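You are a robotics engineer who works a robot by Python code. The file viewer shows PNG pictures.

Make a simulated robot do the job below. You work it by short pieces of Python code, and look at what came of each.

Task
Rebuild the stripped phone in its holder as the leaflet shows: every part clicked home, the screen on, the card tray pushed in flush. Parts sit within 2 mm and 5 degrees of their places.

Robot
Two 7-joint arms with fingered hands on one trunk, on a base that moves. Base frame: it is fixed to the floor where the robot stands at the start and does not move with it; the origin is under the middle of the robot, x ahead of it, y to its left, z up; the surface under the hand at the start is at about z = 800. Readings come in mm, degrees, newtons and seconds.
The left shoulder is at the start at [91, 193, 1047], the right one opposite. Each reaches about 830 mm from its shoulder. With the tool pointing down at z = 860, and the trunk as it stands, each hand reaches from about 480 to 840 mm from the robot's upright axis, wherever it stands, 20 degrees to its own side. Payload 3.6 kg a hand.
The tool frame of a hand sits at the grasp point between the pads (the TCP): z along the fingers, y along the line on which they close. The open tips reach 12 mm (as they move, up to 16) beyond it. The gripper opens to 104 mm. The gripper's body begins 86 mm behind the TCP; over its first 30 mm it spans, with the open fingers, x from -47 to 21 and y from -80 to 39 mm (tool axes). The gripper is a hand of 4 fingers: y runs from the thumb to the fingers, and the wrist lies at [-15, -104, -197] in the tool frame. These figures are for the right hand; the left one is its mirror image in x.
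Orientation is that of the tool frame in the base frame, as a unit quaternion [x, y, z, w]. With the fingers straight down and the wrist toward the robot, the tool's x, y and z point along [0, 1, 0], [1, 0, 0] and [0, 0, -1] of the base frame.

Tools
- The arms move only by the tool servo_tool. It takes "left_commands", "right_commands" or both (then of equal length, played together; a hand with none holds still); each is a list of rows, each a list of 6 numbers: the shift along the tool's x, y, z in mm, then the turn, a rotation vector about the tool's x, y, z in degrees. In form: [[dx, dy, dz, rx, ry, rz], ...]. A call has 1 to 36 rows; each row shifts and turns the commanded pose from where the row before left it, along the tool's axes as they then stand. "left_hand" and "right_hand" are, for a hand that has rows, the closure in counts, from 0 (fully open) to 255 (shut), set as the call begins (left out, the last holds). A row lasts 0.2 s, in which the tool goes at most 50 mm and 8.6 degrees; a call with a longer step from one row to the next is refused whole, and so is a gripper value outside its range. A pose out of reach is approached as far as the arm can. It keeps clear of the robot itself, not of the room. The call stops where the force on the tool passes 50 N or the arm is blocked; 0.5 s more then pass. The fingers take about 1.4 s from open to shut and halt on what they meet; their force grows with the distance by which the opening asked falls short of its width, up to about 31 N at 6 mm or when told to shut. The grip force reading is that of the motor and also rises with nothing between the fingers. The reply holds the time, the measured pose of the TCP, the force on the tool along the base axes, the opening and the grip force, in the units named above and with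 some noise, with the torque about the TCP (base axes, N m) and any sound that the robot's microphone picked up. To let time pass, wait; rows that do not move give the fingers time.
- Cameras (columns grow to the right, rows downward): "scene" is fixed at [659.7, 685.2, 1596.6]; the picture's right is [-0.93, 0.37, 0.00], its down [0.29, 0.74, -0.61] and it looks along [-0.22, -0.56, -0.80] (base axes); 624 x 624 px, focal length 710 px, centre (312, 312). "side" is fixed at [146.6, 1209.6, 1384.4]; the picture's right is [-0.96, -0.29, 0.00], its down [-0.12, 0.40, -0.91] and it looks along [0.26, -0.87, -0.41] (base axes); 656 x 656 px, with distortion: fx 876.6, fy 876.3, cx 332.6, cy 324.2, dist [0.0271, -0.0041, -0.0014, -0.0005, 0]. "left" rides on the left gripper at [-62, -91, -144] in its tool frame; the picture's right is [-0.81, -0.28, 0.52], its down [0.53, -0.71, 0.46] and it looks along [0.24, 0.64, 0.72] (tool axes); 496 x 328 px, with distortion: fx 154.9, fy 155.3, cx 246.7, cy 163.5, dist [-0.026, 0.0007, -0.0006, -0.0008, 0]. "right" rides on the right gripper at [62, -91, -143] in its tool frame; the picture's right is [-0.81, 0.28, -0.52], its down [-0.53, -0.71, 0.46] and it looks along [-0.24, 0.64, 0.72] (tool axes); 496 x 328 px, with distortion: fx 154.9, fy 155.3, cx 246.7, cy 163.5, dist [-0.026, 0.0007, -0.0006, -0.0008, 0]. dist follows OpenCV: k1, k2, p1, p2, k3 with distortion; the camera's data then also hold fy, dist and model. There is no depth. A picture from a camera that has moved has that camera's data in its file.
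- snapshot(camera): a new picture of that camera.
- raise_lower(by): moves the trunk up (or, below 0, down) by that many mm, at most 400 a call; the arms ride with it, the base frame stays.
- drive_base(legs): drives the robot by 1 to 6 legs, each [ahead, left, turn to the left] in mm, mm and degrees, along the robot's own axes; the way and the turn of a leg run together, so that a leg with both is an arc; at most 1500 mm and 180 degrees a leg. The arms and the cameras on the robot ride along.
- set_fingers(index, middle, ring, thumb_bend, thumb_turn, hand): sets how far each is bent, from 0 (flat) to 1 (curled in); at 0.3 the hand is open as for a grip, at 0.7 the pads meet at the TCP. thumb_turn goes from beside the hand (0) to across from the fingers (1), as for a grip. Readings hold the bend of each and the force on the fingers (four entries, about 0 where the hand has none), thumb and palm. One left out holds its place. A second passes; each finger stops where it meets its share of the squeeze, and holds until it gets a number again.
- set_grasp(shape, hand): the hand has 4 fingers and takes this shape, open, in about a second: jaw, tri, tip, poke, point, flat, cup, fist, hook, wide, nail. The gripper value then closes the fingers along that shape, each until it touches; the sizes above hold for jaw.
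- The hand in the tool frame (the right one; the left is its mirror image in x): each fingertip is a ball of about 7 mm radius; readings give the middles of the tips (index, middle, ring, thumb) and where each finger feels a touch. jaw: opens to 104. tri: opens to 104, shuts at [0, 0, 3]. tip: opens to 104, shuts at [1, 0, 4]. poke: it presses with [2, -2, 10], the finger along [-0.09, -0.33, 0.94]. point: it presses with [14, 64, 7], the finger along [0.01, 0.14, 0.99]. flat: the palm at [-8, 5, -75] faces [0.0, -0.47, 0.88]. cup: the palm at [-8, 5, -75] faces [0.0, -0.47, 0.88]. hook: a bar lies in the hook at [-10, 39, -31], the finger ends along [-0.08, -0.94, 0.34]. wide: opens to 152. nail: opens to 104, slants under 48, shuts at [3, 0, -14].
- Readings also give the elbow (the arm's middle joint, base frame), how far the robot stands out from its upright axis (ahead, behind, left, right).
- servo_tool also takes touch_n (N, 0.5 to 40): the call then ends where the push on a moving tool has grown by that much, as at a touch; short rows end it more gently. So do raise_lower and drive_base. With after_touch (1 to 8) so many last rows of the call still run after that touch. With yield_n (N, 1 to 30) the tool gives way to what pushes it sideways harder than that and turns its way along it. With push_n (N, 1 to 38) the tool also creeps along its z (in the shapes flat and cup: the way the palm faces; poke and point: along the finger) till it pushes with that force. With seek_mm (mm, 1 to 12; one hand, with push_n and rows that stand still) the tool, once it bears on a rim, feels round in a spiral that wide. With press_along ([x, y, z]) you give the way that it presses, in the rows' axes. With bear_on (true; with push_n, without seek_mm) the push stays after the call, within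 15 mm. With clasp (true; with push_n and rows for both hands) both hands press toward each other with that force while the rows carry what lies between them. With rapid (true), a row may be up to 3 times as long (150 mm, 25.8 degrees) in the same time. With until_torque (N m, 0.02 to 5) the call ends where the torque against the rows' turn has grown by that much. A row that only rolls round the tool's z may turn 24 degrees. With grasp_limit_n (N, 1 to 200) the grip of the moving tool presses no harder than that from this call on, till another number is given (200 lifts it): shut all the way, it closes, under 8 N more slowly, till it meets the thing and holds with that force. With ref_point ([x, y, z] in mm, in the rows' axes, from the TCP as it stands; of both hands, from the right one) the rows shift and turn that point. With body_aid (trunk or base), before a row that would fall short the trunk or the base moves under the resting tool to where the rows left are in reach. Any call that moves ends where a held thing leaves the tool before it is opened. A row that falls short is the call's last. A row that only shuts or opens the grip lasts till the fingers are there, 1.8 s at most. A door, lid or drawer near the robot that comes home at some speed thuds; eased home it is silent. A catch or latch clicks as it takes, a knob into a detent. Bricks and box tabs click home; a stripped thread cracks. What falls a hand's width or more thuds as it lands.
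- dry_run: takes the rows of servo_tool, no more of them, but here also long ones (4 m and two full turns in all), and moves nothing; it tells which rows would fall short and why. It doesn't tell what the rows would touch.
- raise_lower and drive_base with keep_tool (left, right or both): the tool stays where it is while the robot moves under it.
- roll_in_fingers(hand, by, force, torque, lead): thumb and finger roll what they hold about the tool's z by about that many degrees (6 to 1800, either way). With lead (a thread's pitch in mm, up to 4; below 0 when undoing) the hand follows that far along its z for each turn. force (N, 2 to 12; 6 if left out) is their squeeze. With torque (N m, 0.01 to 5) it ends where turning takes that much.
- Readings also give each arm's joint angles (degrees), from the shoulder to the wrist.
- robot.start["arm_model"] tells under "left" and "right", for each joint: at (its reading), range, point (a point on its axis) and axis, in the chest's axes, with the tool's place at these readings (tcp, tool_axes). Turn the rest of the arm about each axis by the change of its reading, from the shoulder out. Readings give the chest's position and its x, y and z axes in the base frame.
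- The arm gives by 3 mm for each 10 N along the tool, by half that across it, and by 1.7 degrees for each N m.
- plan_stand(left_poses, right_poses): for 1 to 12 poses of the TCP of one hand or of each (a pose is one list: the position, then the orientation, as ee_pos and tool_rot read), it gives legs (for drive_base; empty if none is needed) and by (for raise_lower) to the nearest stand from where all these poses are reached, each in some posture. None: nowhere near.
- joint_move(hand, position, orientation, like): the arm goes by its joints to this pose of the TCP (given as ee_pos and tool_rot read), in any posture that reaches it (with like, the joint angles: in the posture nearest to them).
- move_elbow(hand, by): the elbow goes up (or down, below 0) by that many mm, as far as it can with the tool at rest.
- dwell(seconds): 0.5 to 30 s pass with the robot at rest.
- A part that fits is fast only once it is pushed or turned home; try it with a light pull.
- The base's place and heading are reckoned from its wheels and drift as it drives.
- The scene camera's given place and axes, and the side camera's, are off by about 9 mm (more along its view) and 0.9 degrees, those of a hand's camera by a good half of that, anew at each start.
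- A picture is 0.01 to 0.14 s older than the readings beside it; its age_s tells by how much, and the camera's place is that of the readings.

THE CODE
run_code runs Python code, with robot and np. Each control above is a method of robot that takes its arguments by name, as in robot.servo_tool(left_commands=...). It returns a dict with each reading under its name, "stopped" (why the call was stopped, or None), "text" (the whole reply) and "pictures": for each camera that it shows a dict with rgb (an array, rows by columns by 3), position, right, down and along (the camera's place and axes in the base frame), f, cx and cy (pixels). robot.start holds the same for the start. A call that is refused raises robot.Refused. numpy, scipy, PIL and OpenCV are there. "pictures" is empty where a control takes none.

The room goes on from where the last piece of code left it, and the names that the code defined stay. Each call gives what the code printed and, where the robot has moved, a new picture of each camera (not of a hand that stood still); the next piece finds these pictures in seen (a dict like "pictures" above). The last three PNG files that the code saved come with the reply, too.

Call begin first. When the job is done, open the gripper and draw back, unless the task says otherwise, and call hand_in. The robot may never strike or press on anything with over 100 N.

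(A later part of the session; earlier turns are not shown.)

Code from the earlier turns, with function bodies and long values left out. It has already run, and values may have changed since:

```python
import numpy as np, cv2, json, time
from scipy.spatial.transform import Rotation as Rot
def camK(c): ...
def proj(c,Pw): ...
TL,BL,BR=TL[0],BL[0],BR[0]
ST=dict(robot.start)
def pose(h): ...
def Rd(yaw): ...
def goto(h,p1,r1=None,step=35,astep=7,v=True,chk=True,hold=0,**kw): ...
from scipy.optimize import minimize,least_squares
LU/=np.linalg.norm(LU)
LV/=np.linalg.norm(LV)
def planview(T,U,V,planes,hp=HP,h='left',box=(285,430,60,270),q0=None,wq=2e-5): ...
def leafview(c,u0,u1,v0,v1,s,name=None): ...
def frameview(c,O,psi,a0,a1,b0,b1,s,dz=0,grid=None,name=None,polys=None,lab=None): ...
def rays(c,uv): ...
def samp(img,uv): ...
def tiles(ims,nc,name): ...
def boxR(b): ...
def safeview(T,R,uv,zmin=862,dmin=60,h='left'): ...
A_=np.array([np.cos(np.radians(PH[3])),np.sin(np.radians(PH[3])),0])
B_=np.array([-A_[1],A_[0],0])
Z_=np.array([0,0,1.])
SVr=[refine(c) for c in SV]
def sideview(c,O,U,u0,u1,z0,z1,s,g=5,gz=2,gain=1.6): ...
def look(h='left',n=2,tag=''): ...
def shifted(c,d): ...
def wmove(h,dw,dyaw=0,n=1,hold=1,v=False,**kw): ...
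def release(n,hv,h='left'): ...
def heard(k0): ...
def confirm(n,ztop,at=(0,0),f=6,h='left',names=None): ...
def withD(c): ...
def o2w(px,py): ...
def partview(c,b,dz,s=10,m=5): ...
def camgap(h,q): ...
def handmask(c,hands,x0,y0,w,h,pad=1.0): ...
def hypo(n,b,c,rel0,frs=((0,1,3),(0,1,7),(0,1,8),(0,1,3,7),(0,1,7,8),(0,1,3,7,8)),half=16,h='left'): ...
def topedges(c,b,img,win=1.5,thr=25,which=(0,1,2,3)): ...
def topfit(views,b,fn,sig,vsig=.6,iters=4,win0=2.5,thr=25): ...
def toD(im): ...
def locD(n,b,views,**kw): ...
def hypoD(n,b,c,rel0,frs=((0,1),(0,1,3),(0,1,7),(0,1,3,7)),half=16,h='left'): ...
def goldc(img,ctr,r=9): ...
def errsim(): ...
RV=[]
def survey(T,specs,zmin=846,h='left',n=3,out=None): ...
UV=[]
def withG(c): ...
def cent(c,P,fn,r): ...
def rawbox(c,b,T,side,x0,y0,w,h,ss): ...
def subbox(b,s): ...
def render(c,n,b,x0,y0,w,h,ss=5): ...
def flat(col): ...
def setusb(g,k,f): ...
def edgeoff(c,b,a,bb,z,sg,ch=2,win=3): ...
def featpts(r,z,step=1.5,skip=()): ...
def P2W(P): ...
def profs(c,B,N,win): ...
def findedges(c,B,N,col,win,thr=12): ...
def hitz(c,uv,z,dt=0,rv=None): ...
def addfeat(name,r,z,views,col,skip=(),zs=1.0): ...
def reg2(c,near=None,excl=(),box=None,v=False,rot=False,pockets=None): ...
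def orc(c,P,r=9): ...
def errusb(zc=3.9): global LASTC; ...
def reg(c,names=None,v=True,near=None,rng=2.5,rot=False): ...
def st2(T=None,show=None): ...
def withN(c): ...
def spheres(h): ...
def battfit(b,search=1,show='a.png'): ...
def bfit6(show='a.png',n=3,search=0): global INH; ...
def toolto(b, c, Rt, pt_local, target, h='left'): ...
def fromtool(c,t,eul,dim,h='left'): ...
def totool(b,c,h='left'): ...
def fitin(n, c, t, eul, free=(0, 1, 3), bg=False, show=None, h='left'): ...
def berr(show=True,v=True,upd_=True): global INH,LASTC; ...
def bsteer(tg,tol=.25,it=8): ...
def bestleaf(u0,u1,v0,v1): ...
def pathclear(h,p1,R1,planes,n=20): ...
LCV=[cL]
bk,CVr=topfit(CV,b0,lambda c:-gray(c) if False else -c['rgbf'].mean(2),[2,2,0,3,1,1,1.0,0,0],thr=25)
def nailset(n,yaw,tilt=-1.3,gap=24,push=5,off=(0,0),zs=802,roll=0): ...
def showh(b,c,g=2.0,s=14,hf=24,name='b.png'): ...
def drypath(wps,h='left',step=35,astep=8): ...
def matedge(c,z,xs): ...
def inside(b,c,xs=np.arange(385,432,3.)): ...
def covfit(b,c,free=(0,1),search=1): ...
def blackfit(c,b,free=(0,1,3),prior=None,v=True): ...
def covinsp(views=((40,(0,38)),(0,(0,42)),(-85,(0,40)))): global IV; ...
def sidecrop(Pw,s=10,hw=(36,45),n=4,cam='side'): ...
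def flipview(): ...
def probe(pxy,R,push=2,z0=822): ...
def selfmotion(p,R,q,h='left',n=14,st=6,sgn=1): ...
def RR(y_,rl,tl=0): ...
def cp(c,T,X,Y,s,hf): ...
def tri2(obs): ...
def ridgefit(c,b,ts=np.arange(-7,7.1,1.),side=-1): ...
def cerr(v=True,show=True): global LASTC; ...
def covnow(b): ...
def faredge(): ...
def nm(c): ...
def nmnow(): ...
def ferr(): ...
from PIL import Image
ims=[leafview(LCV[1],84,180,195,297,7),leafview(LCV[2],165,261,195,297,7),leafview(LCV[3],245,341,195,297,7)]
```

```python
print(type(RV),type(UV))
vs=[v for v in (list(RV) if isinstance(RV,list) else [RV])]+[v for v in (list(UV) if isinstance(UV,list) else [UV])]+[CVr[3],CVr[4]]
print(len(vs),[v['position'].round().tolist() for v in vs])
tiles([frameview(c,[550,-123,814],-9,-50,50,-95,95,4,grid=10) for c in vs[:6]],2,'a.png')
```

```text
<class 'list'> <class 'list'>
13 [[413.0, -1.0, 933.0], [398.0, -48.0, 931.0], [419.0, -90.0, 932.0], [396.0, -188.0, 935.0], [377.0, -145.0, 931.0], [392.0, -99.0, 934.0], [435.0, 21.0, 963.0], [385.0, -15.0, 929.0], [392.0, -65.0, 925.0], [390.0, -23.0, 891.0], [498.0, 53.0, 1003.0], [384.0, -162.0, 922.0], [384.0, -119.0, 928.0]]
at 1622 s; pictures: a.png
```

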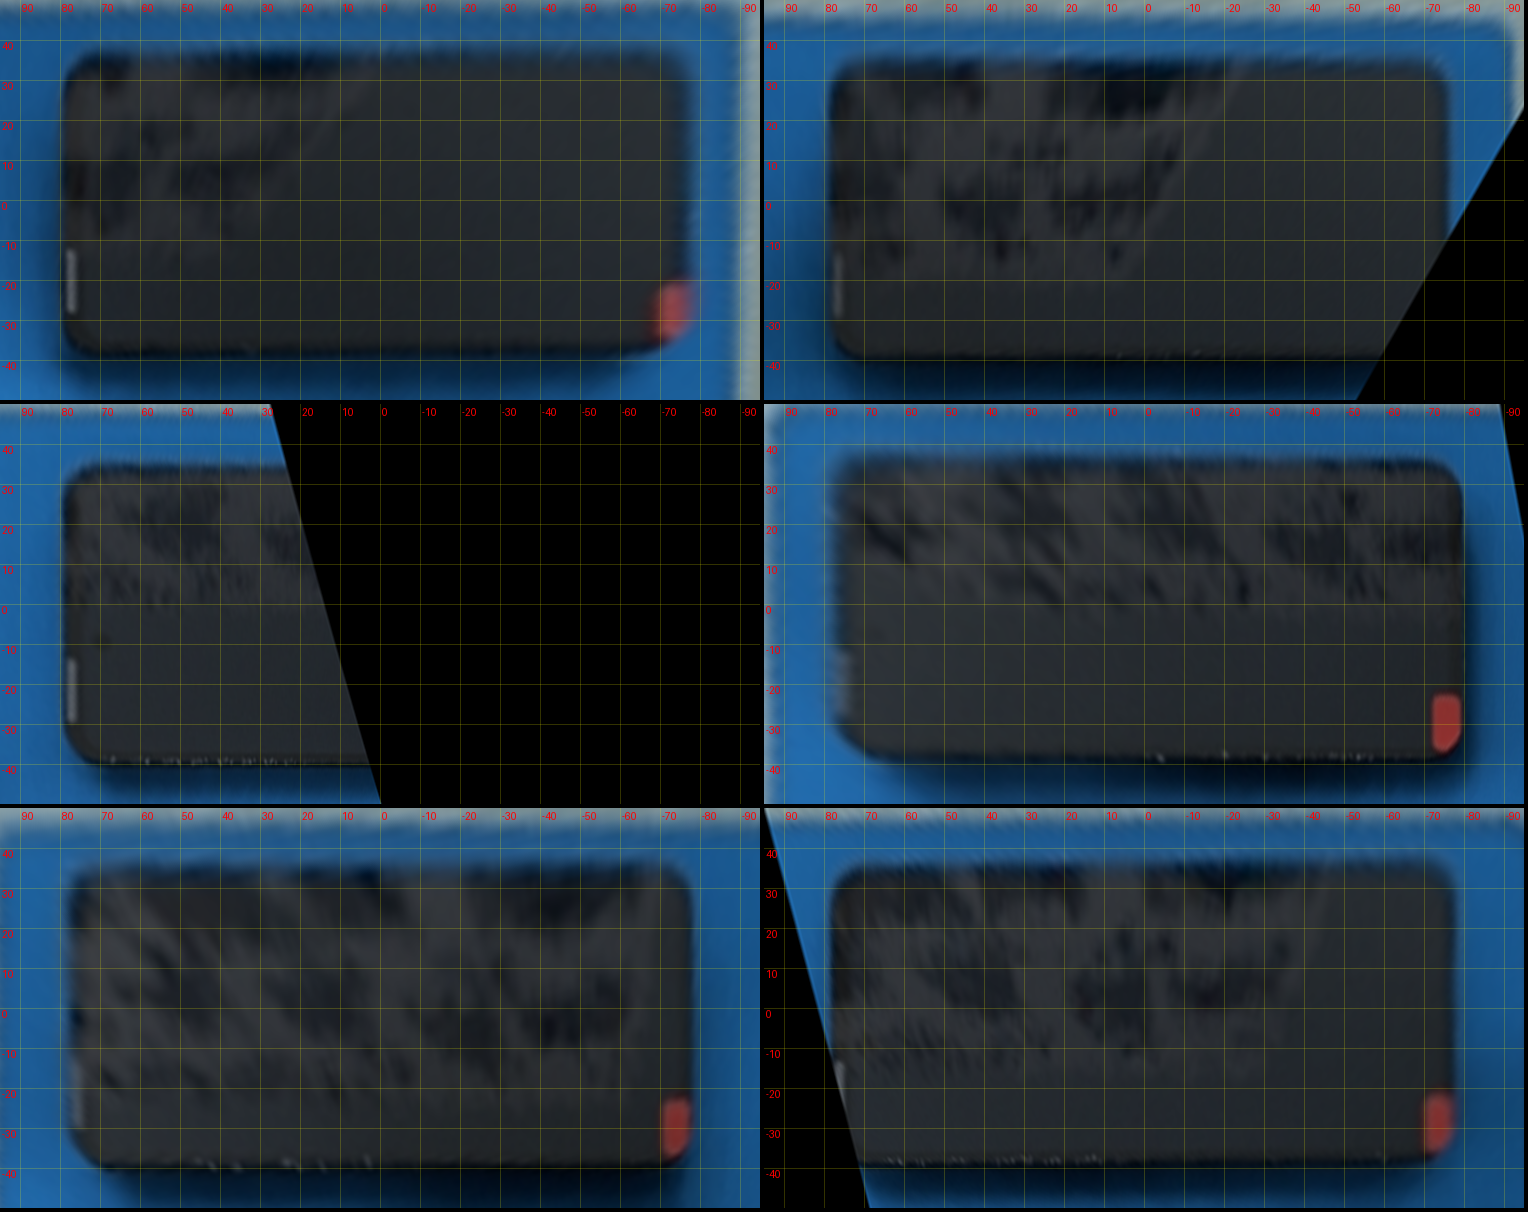

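```python
PLS=[(np.array([0,0,816.]),Z_,8),(np.array([736,178,800.]),np.array([-.98,.2,0]),15)]
print(pose('left')[0],ST['left_joint angles'])
print([ (v['position'].round(),v['tp'].round() if 'tp' in v else None,v['q'].round()) for v in (SVr if isinstance(SVr,list) else [SVr])])
Ts=np.array([518,-75,811.])
pv=planview(Ts,B_,Z_,PLS)
print(pathclear('left',pv[0],pv[1],PLS)[0].round(1).T)
```

```text
[432.8 286.7 870.5] [150.7, 43.4, -120.6, 123.5, 75.6, -115.5, 99.1]
[(array([393., 136., 889.]), array([574., 138., 897.]), array([ 130.,   50., -109.,  134.,    5.,  -72.,   26.])), (array([357., 123., 871.]), array([539., 124., 878.]), array([ 127.,   48., -112.,  140.,    0.,  -81.,   28.])), (array([380., 191., 891.]), array([561., 193., 899.]), array([ 134.,   62., -114.,  138.,    2.,  -65.,   24.])), (array([401., 240., 892.]), array([584., 243., 900.]), array([ 134.,   70., -113.,  132.,    3.,  -52.,   20.]))]
view [452.12 250.61 850.92] z [-0.33  0.34 -0.88] y [ 0.82  0.57 -0.08] uv [-1000. -1000.] res [0. 0.] cl -0.0 q [ 151.   43. -120.  123.   75. -104.   99.]
[[ 30.6  29.3  28.1  26.9  25.6  24.4  23.2  22.   20.8  19.6  18.4  17.2  16.1  14.9  13.7  12.6  11.4  10.3   9.1   8. ]
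 [195.3 194.4 193.4 192.4 191.4 190.5 189.5 188.5 187.6 186.6 185.7 184.7 183.7 182.8 181.8 180.9 179.9 178.9 178.  177. ]
 [  0.    0.    0.    0.    0.    0.    0.    0.    0.    0.    0.    0.    0.    0.    0.    0.    0.    0.    0.    0. ]]
at 1622 s; pictures: none, as the robot has not moved
```

```python
wmove('left',np.array([0,0,15.]),n=1,hold=0)
goto('left',[520,170,885],Rd(-9)*Rot.from_euler('xy',(0,40),degrees=True),v=False)
TV=survey([495,-36,803],[(-9,(0,42),(385,160))],zmin=842)
pv=planview(Ts,B_,Z_,PLS)
print(pathclear('left',pv[0],pv[1],PLS)[0].round(1).T)
```

```text
-9 (0, 42) [558.  53. 868.] [-51. -37. 126.] 144 95.0 [ 145.    9. -115.  102.   60.  -96.   71.]
view [614.94  35.15 871.61] z [ 0.53  0.69 -0.49] y [ 0.85 -0.41  0.34] uv [430.09  59.71] res [4.71 2.9 ] cl -0.2 q [ 138.    5. -122.  103.   27. -100.   71.]
[[27.  25.7 24.5 23.3 22.1 20.9 19.8 18.7 17.6 16.5 15.5 14.5 13.6 12.7 11.8 10.9 10.1  9.4  8.6  7.9]
 [70.1 69.9 67.2 63.8 60.5 57.2 53.9 50.7 47.5 44.4 41.3 38.2 35.1 32.1 29.2 26.2 23.3 20.4 17.6 14.8]
 [ 0.   0.   0.   0.   0.   0.   0.   0.   0.   0.   0.   0.   0.   0.   0.   0.   0.   0.   0.   0. ]]
at 1625 s; pictures: scene, left, side
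```

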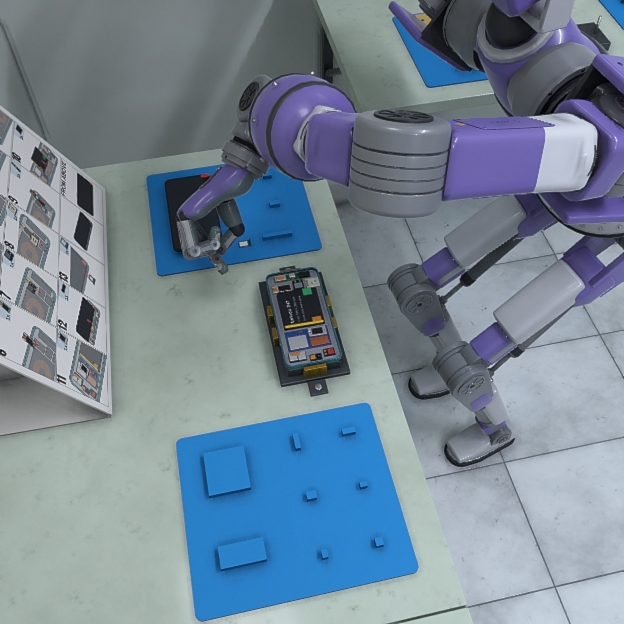

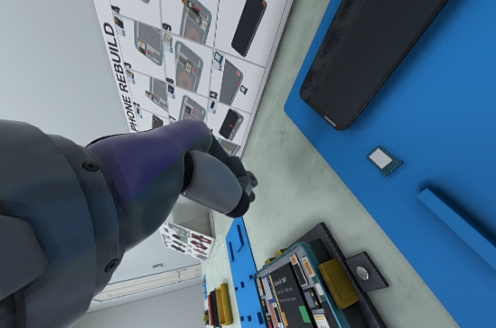

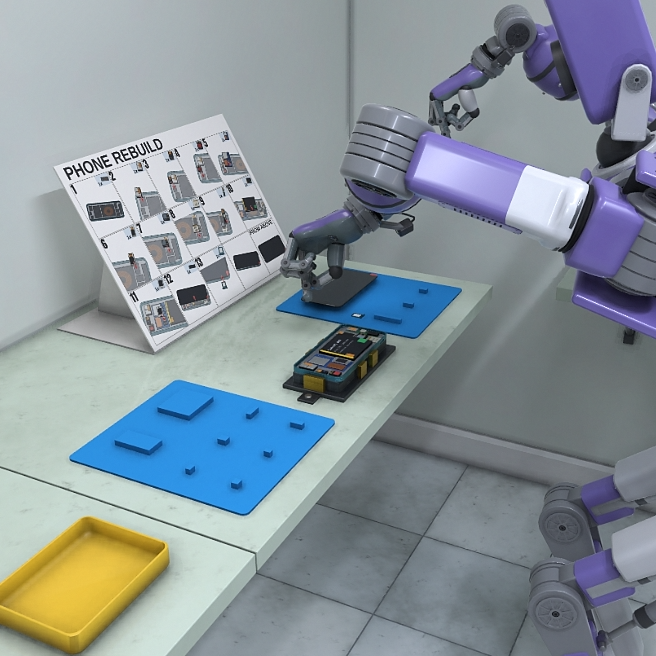

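```python
goto('left',pv[0],pv[1],hold=2,v=False);c=look('left',4);TV.append(c);print(c['position'])
Image.fromarray(np.clip(cv2.resize(c['rgbf'][0:220,276:496],(1320,1320),interpolation=cv2.INTER_CUBIC)*1.5,0,255).astype(np.uint8)).save('a.png')
```

```text
[461.6  -62.35 857.97]
at 1627 s; pictures: scene, left, side, a.png
```

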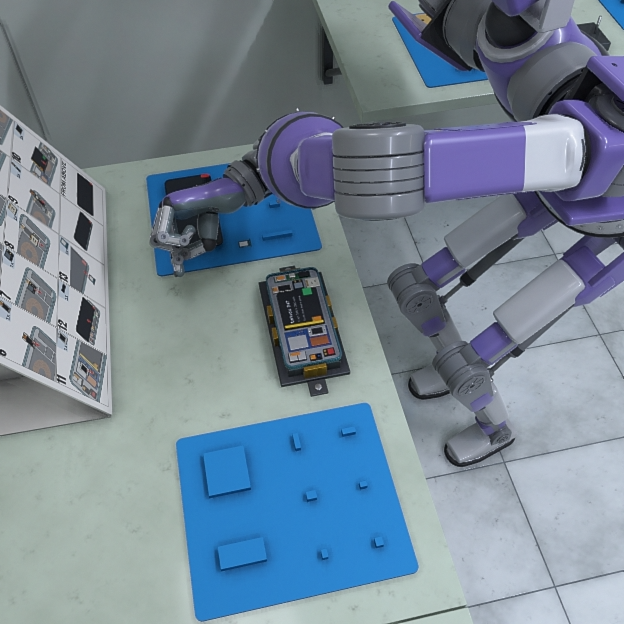

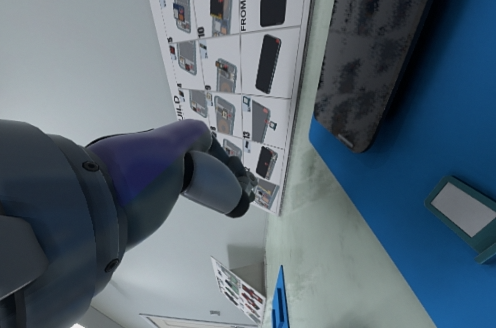

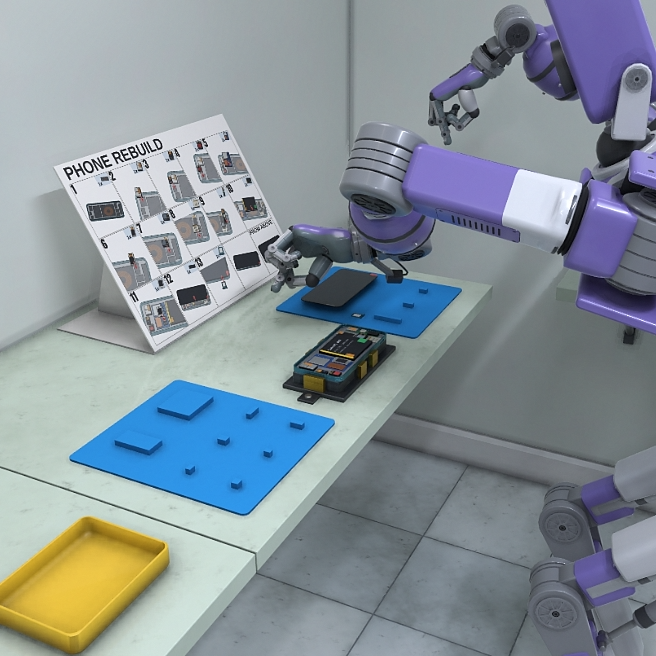

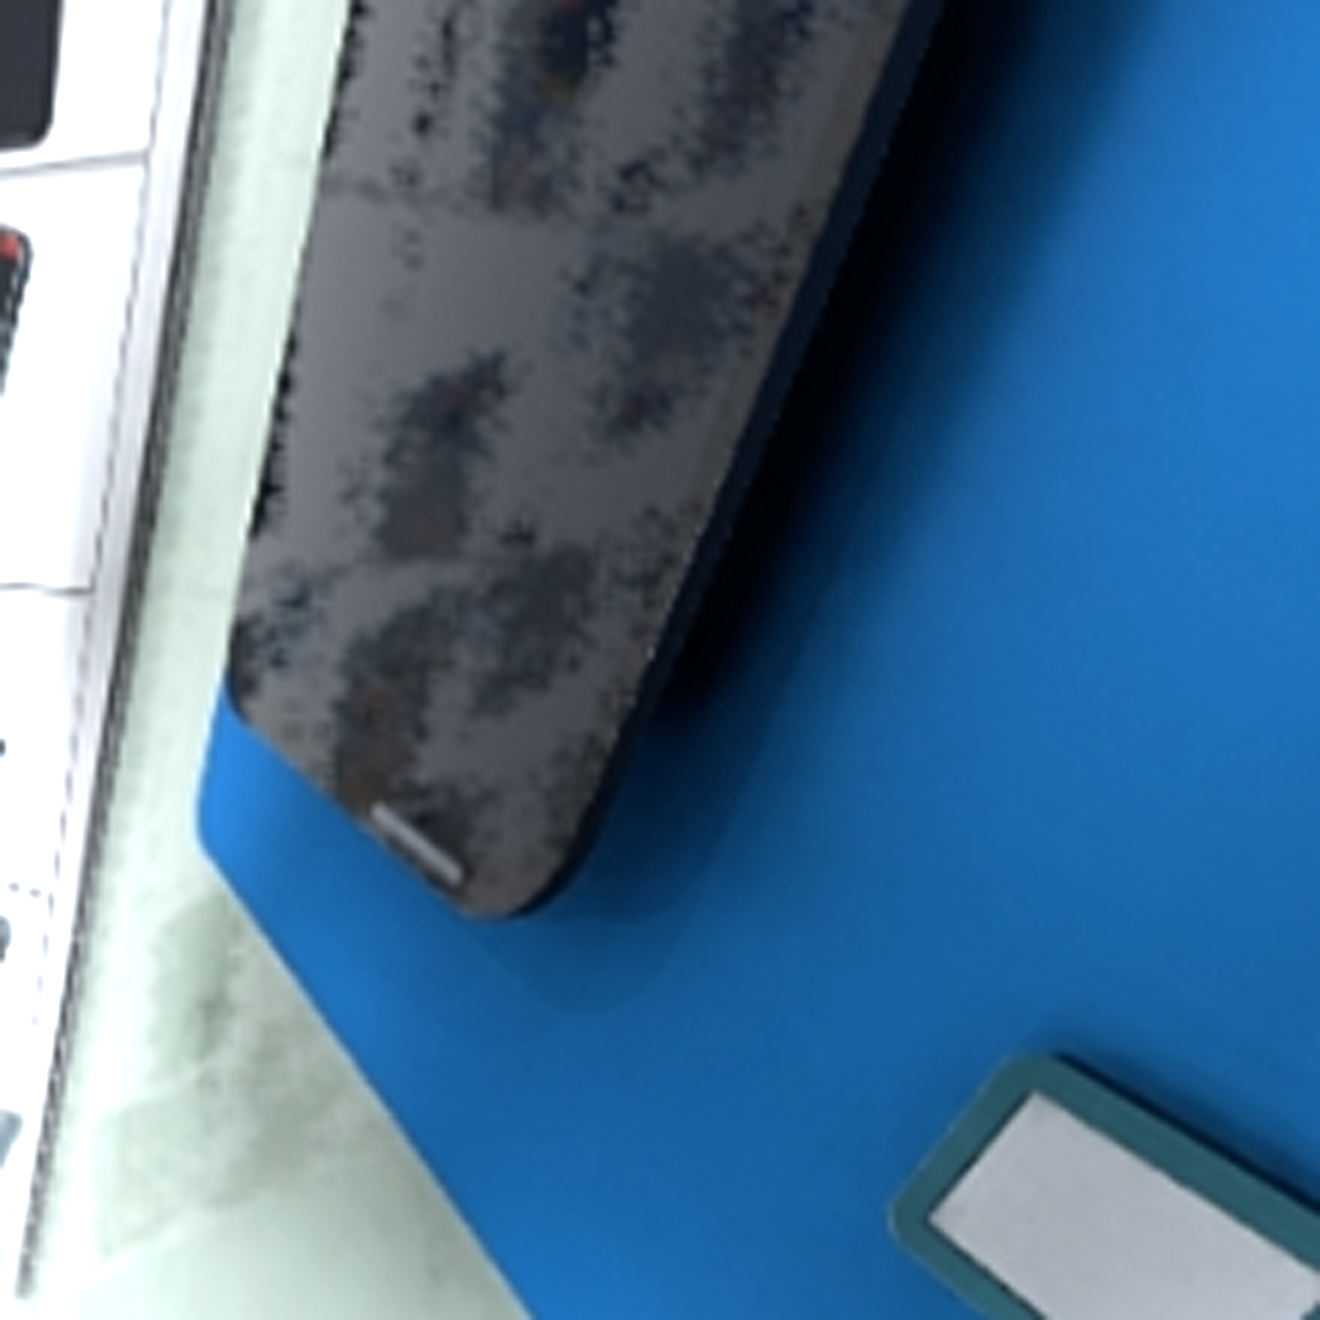

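```python
p0=pv[0].copy()
for da,db,dz in ((-25,0,0),(-35,35,3),(-15,-60,3),(-20,-130,8)):
    p=p0+A_*da+B_*db+Z_*dz
    cl=pathclear('left',p,pv[1],PLS,n=6)[0];print(cl.min(0).round(1),cl[:,2].max())
    goto('left',p,pv[1],hold=2,v=False);c=look('left',4);TV.append(c);print(c['position'])
tiles([np.clip(cv2.resize(c['rgbf'][:,250:496],None,fx=2,fy=2,interpolation=cv2.INTER_CUBIC)*1.5,0,255).astype(np.uint8) for c in TV[2:]],4,'a.png')
```

```text
[ 7.9 15.3  0. ] 0.00023179803665523892
[437.84 -56.23 856.46]
[ 8.2 39.9  0. ] 0.00031369526064423456
[434.04 -21.46 858.  ]
[ 8.7 27.2  0. ] 0.0009800948984296355
[ 434.17 -118.09  859.96]
[10.4 29.1  0. ] 0.0007777429584702012
[ 423.77 -188.84  864.86]
at 1631 s; pictures: scene, left, side, a.png
```

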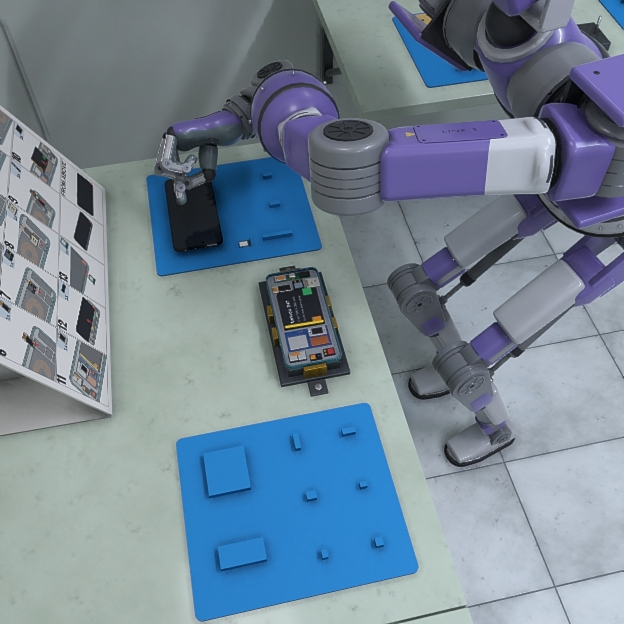

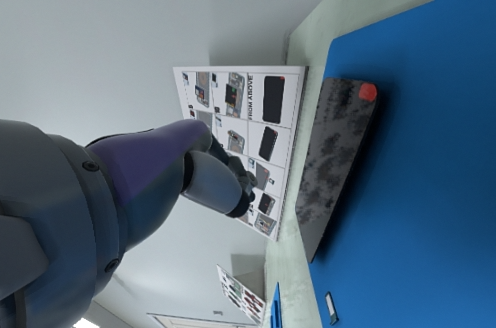

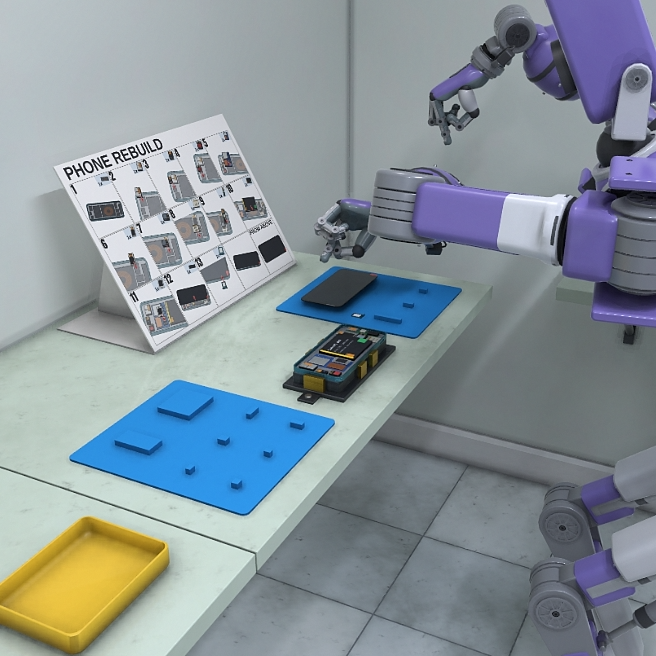

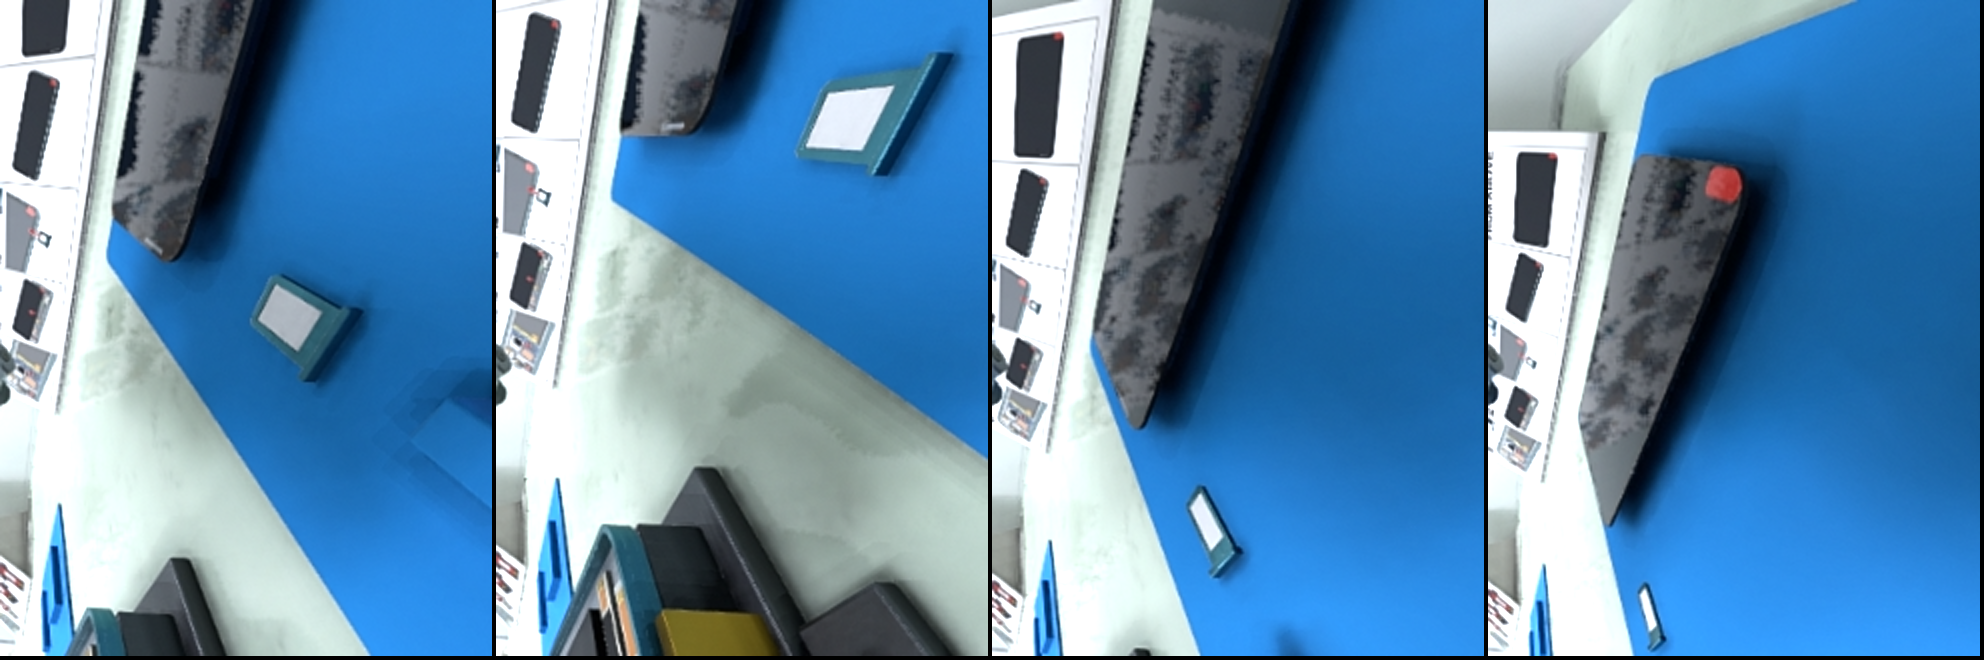

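```python
def safe_survey(T,specs,zmin=842,out=None):
    out=[] if out is None else out
    for yaw,tilt,uv in specs:
        R=Rd(yaw)*Rot.from_euler('xy',tilt,degrees=True);p,d=safeview(np.array(T,float),R,uv,zmin)
        cl=pathclear('left',p,R,PLS,n=10)[0];print(yaw,p.round(),'clear',cl.min(0)[:2].round(1),cl[:,2].max().round(2))
        if cl[:,0].min()<6 or cl[:,1].min()<12 or cl[:,2].max()>1: print('skip');continue
        goto('left',p,R,hold=2,v=False);c=look('left',4);out.append(c);print('  cam',c['position'].round())
    return out
wmove('left',np.array([0,0,15.]),n=1,hold=0)
SC=safe_survey([550,-123,812],[(-9,(0,42),(385,160)),(15,(0,35),(385,160))],zmin=860)
safe_survey([545,-175,812],[(-9,(0,42),(385,160))],zmin=842,out=SC)
safe_survey([558,-70,812],[(-9,(0,42),(385,160))],zmin=842,out=SC)
safe_survey([550,-123,812],[(-30,(0,10),(385,160))],zmin=842,out=SC)
tiles([frameview(c,[550,-123,812],-9,-50,50,-95,95,4,grid=10) for c in SC],2,'a.png')
```

```text
-9 [609. -36. 885.] clear [32.2  2.6] 0.0
skip
15 [564. -15. 884.] clear [32.2 21.8] 0.0
  cam [ 510. -171.  961.]
-9 [611. -84. 869.] clear [28.5 -8.1] 0.0
skip
-9 [624.  21. 869.] clear [28.5  0.2] 0.0
skip
-30 [643. -30. 857.] clear [ 26.1 -36.1] 0.0
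skip
at 1634 s; pictures: scene, left, side, a.png
```

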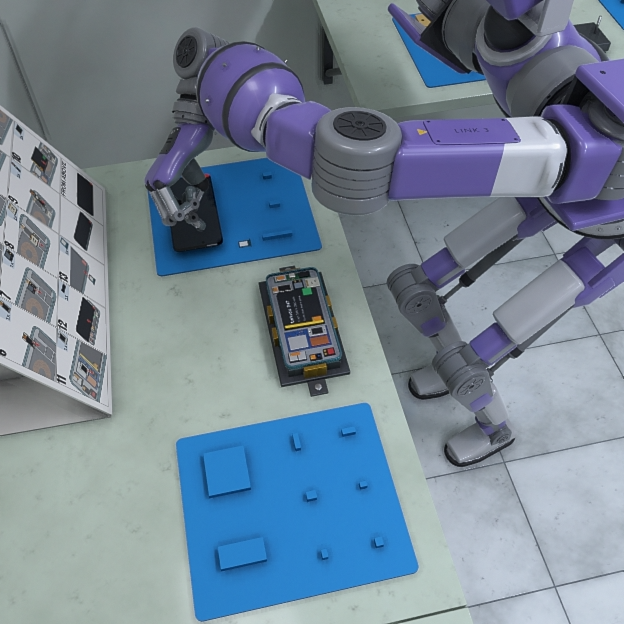

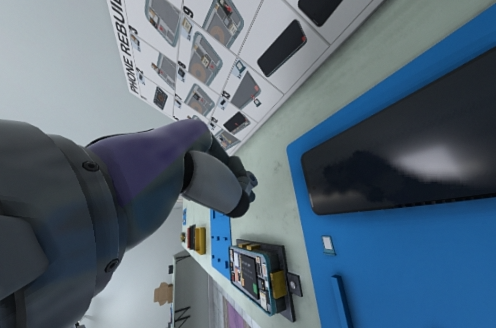

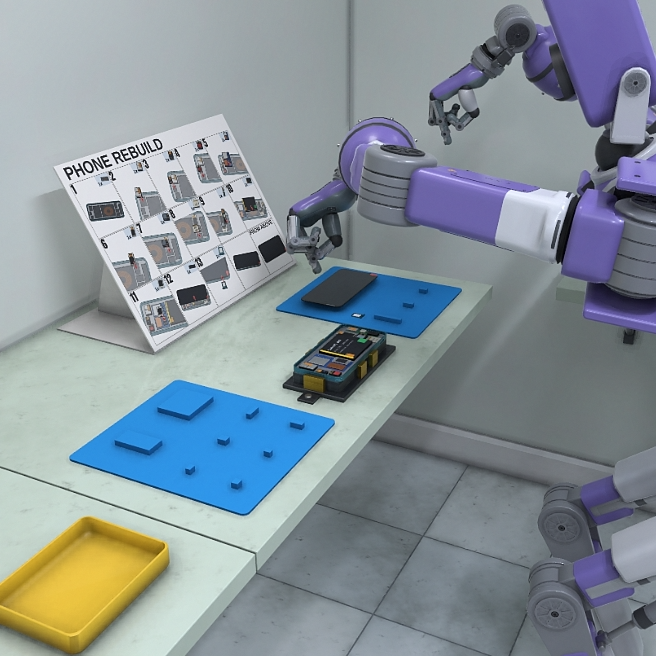

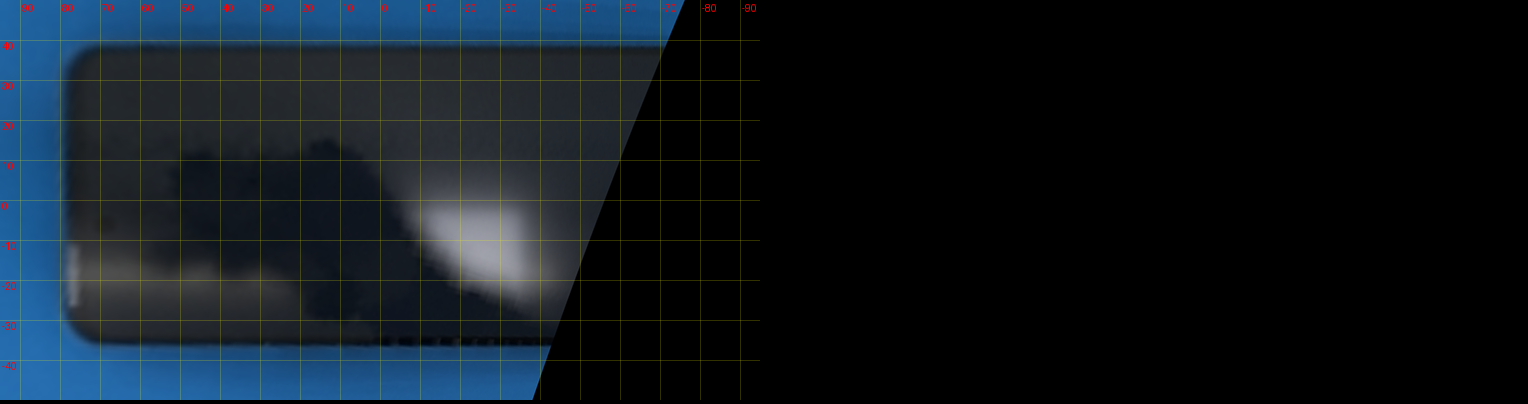

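```python
nL=np.cross(LU,LV);nL*=-np.sign(nL[0]);print(nL,BL)
PLS=[(np.array([0,0,816.]),Z_,8),(BL,nL,15)]
safe_survey([545,-170,812],[(15,(0,35),(385,160))],zmin=850,out=SC)
safe_survey([545,-175,812],[(-9,(0,42),(385,160))],zmin=842,out=SC)
safe_survey([558,-70,812],[(-9,(0,42),(385,160))],zmin=842,out=SC)
safe_survey([550,-123,812],[(-25,(0,10),(385,160))],zmin=850,out=SC)
tiles([frameview(c,[550,-123,812],-9,-50,50,-95,95,4,grid=10) for c in SC],2,'a.png')
```

```text
[-0.86  0.17  0.48] [736.08 178.3  813.09]
15 [562. -59. 873.] clear [34.1 62.7] 0.0
  cam [ 507. -210.  951.]
-9 [611. -84. 869.] clear [28.5 11.8] 0.0
skip
-9 [624.  21. 869.] clear [28.5 19. ] 0.0
  cam [ 508. -106.  931.]
-25 [633. -20. 865.] clear [27.9  4.9] 0.0
skip
at 1636 s; pictures: scene, left, side, a.png
```

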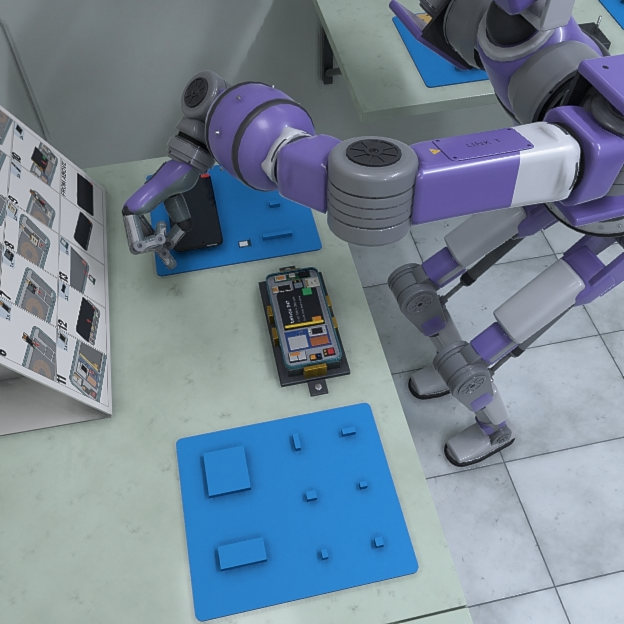

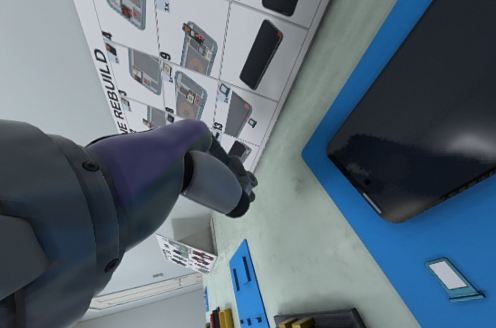

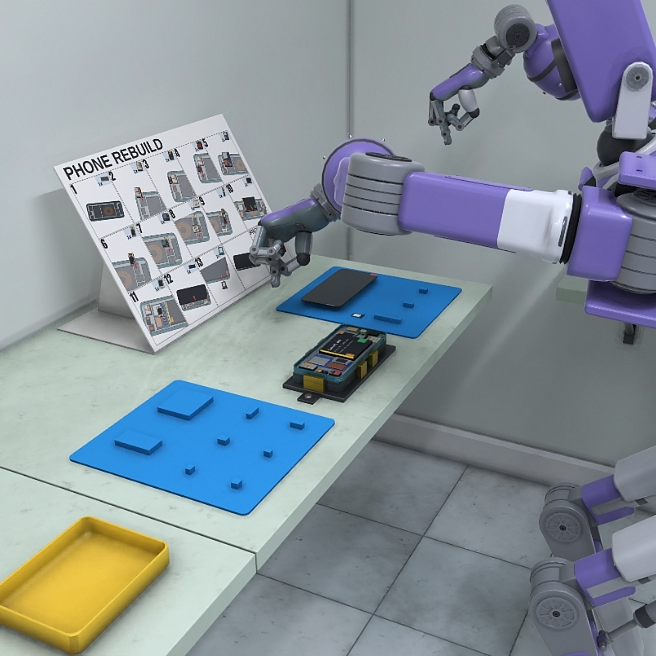

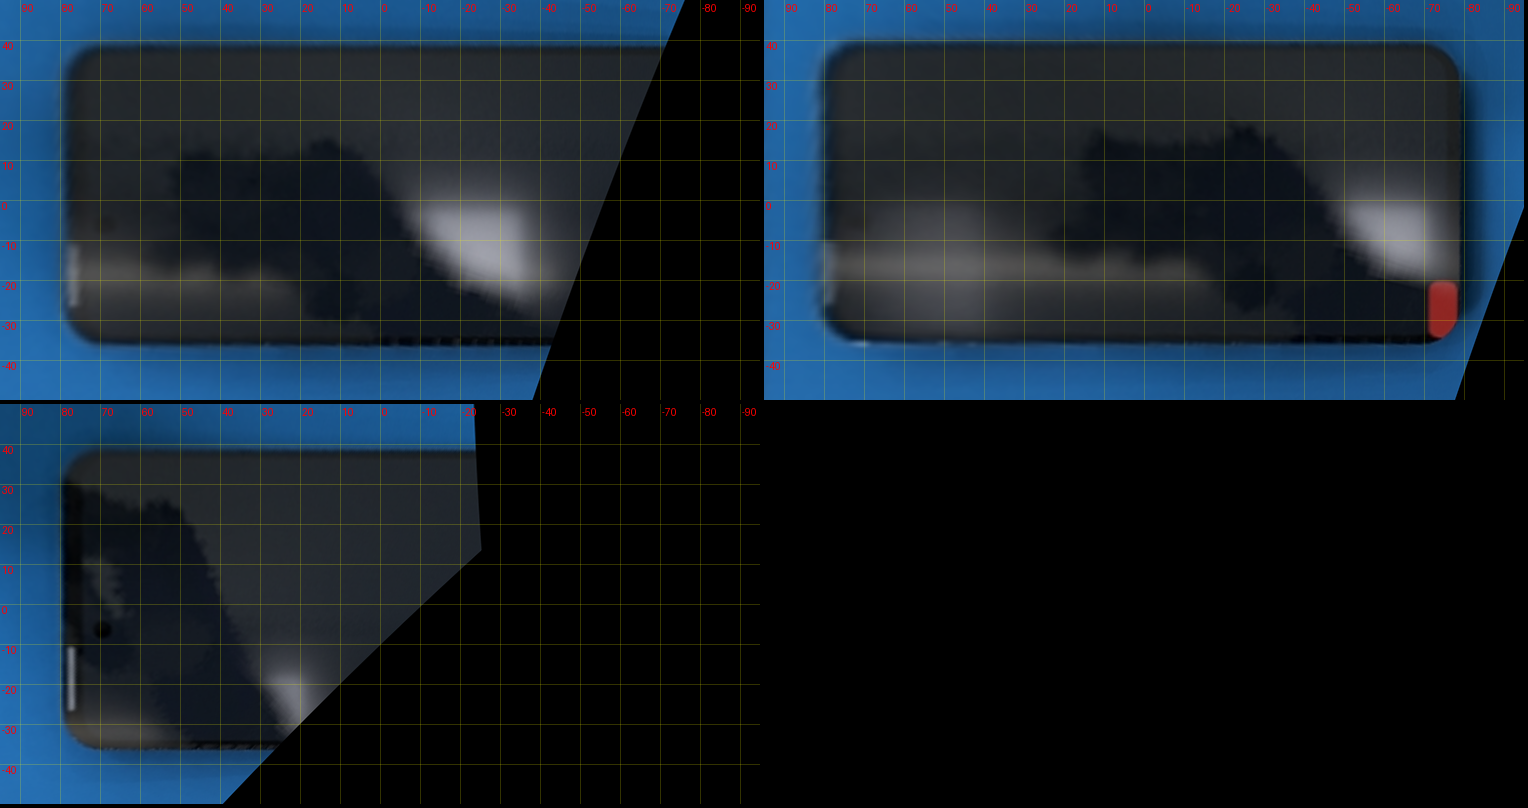

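```python
def siledges(c,b,img,win=2.5,thr=25,rc=11,which=(0,1,2,3),step=3):
    Rm=boxR(b);L,W,H=b[4:7];out=[];ts=np.linspace(-win,win,25);o=Rm.inv().apply(c['position']-b[:3])
    for e in which:
        axn=0 if e<2 else 1;sg=1 if e%2 else -1;half=(L,W)[axn]/2;oth=(W,L)[axn]/2
        low=sg*o[axn]>half
        for t in np.arange(-oth+rc,oth-rc+.1,step):
            P=np.zeros((25,3));P[:,axn]=sg*(half+ts);P[:,1-axn]=t;P[:,2]=0 if low else H
            Pw=Rm.apply(P)+b[:3];uv=proj(c,Pw)
            if np.isnan(uv).any(): continue
            if c['cam']=='left' and uv[12,0]<262 and uv[12,1]>110: continue
            ln=np.linalg.norm(uv[-1]-uv[0])
            if ln<2: continue
            if ln<5: uv=uv[12]+(uv-uv[12])*5/ln
            p=samp(img,uv)
            if np.isnan(p).any(): continue
            d=-np.gradient(p);j=np.argmax(d)
            if j<2 or j>22 or p[:j].max()-p[j:].min()<thr: continue
            f=j+.5*(d[j-1]-d[j+1])/(d[j-1]-2*d[j]+d[j+1])
            out.append((e,np.interp(f,np.arange(25),uv[:,0]),np.interp(f,np.arange(25),uv[:,1]),low))
    return np.array(out)
def silfit(views,b,fn,sig,vsig=.6,iters=4,win0=3.5,thr=25,v=True,**kw):
    b0=np.array(b,float);b=b0.copy();sig=np.array(sig,float);dts=np.zeros((len(views),3))
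    for it in range(iters):
        obs=[]
        for vi,c in enumerate(views):
            e=siledges(shifted(c,dts[vi]),b,fn(c),win0 if it<2 else 2,thr,**kw)
            if len(e)>3: obs.append((vi,e,rays(c,e[:,1:3])@camK(c)[2]))
        def res(y):
            bb=b0+y[:9]*sig;dt=y[9:].reshape(-1,3)*vsig;Ri=boxR(bb).inv();r=[]
            for vi,e,w in obs:
                o=Ri.apply(views[vi]['position']+dt[vi]-bb[:3]);w=Ri.apply(w);z=np.where(e[:,3]>0,0,bb[6]);P=o+w*((z-o[2])/w[:,2])[:,None];k=e[:,0].astype(int)
                ax=np.where(k<2,w[:,0],w[:,1]);sc=np.abs(w[:,2])/np.hypot(ax,w[:,2])
                r.append(np.where(k<2,np.abs(P[:,0])-bb[4]/2,np.abs(P[:,1])-bb[5]/2)*sc)
            return np.concatenate(r+[y*.4])
        o=least_squares(res,np.r_[(b-b0)/np.maximum(sig,1e-9),dts.ravel()/vsig],loss='soft_l1',f_scale=.25);b=b0+o.x[:9]*sig;dts=o.x[9:].reshape(-1,3)*vsig
    if v: print('silfit',b,'med',np.median(np.abs(o.fun)).round(2),'n',[(vi,np.bincount(e[:,0].astype(int),minlength=4).tolist()) for vi,e,w in obs],'\n',dts.round(1).tolist())
    return b,[shifted(c,d) for c,d in zip(views,dts)]
blue=lambda c:-(c['rgbf'][...,2]-c['rgbf'][...,0])
b0=np.r_[551,-123,810,-9,75,159,2,0,0]
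allS=SC+TV+[v for v in vs[:6]]
bS,SVs=silfit(allS,b0,blue,[3,3,2,2,2,2,.5,.2,.2],thr=35)
```

```text
silfit [ 551.47 -122.76  810.26   -9.11   75.29  159.03    1.67   -0.13   -0.06] med 0.07 n [(0, [37, 46, 0, 18]), (1, [46, 46, 18, 0]), (2, [13, 31, 0, 18]), (3, [23, 22, 0, 18]), (4, [0, 0, 0, 18]), (5, [0, 0, 0, 18]), (6, [0, 0, 0, 18]), (7, [2, 0, 0, 18]), (8, [5, 0, 18, 0]), (9, [46, 0, 0, 18]), (10, [2, 10, 10, 18]), (11, [22, 15, 0, 18]), (12, [24, 18, 18, 0]), (13, [8, 0, 18, 18]), (14, [14, 5, 18, 9])] 
 [[0.2, 0.5, 0.2], [-0.4, -0.1, -0.3], [0.1, 0.2, 0.4], [0.1, 0.0, -0.2], [-0.0, -0.1, -0.1], [-0.1, -0.7, -0.3], [-0.1, -0.7, 0.0], [0.7, -0.3, 0.2], [0.1, 0.4, 0.0], [-0.3, 0.7, -0.8], [-0.6, 0.3, 0.8], [1.0, -0.9, 0.1], [-0.1, 0.5, -0.1], [0.3, -0.5, 0.0], [-0.7, 0.1, 0.0]]
at 1636 s; pictures: none, as the robot has not moved
```

```python
Rs=boxR(bS);As=Rs.apply([1,0,0]);Bs=Rs.apply([0,1,0]);O=bS[:3]-As*bS[4]/2;O[2]=0
tiles([sideview(SVs[i],O,Bs,-85,85,798,818,10,g=10,gain=3) for i in (4,5,6,7,8)],1,'a.png')
```

```text
at 1636 s; pictures: a.png
```

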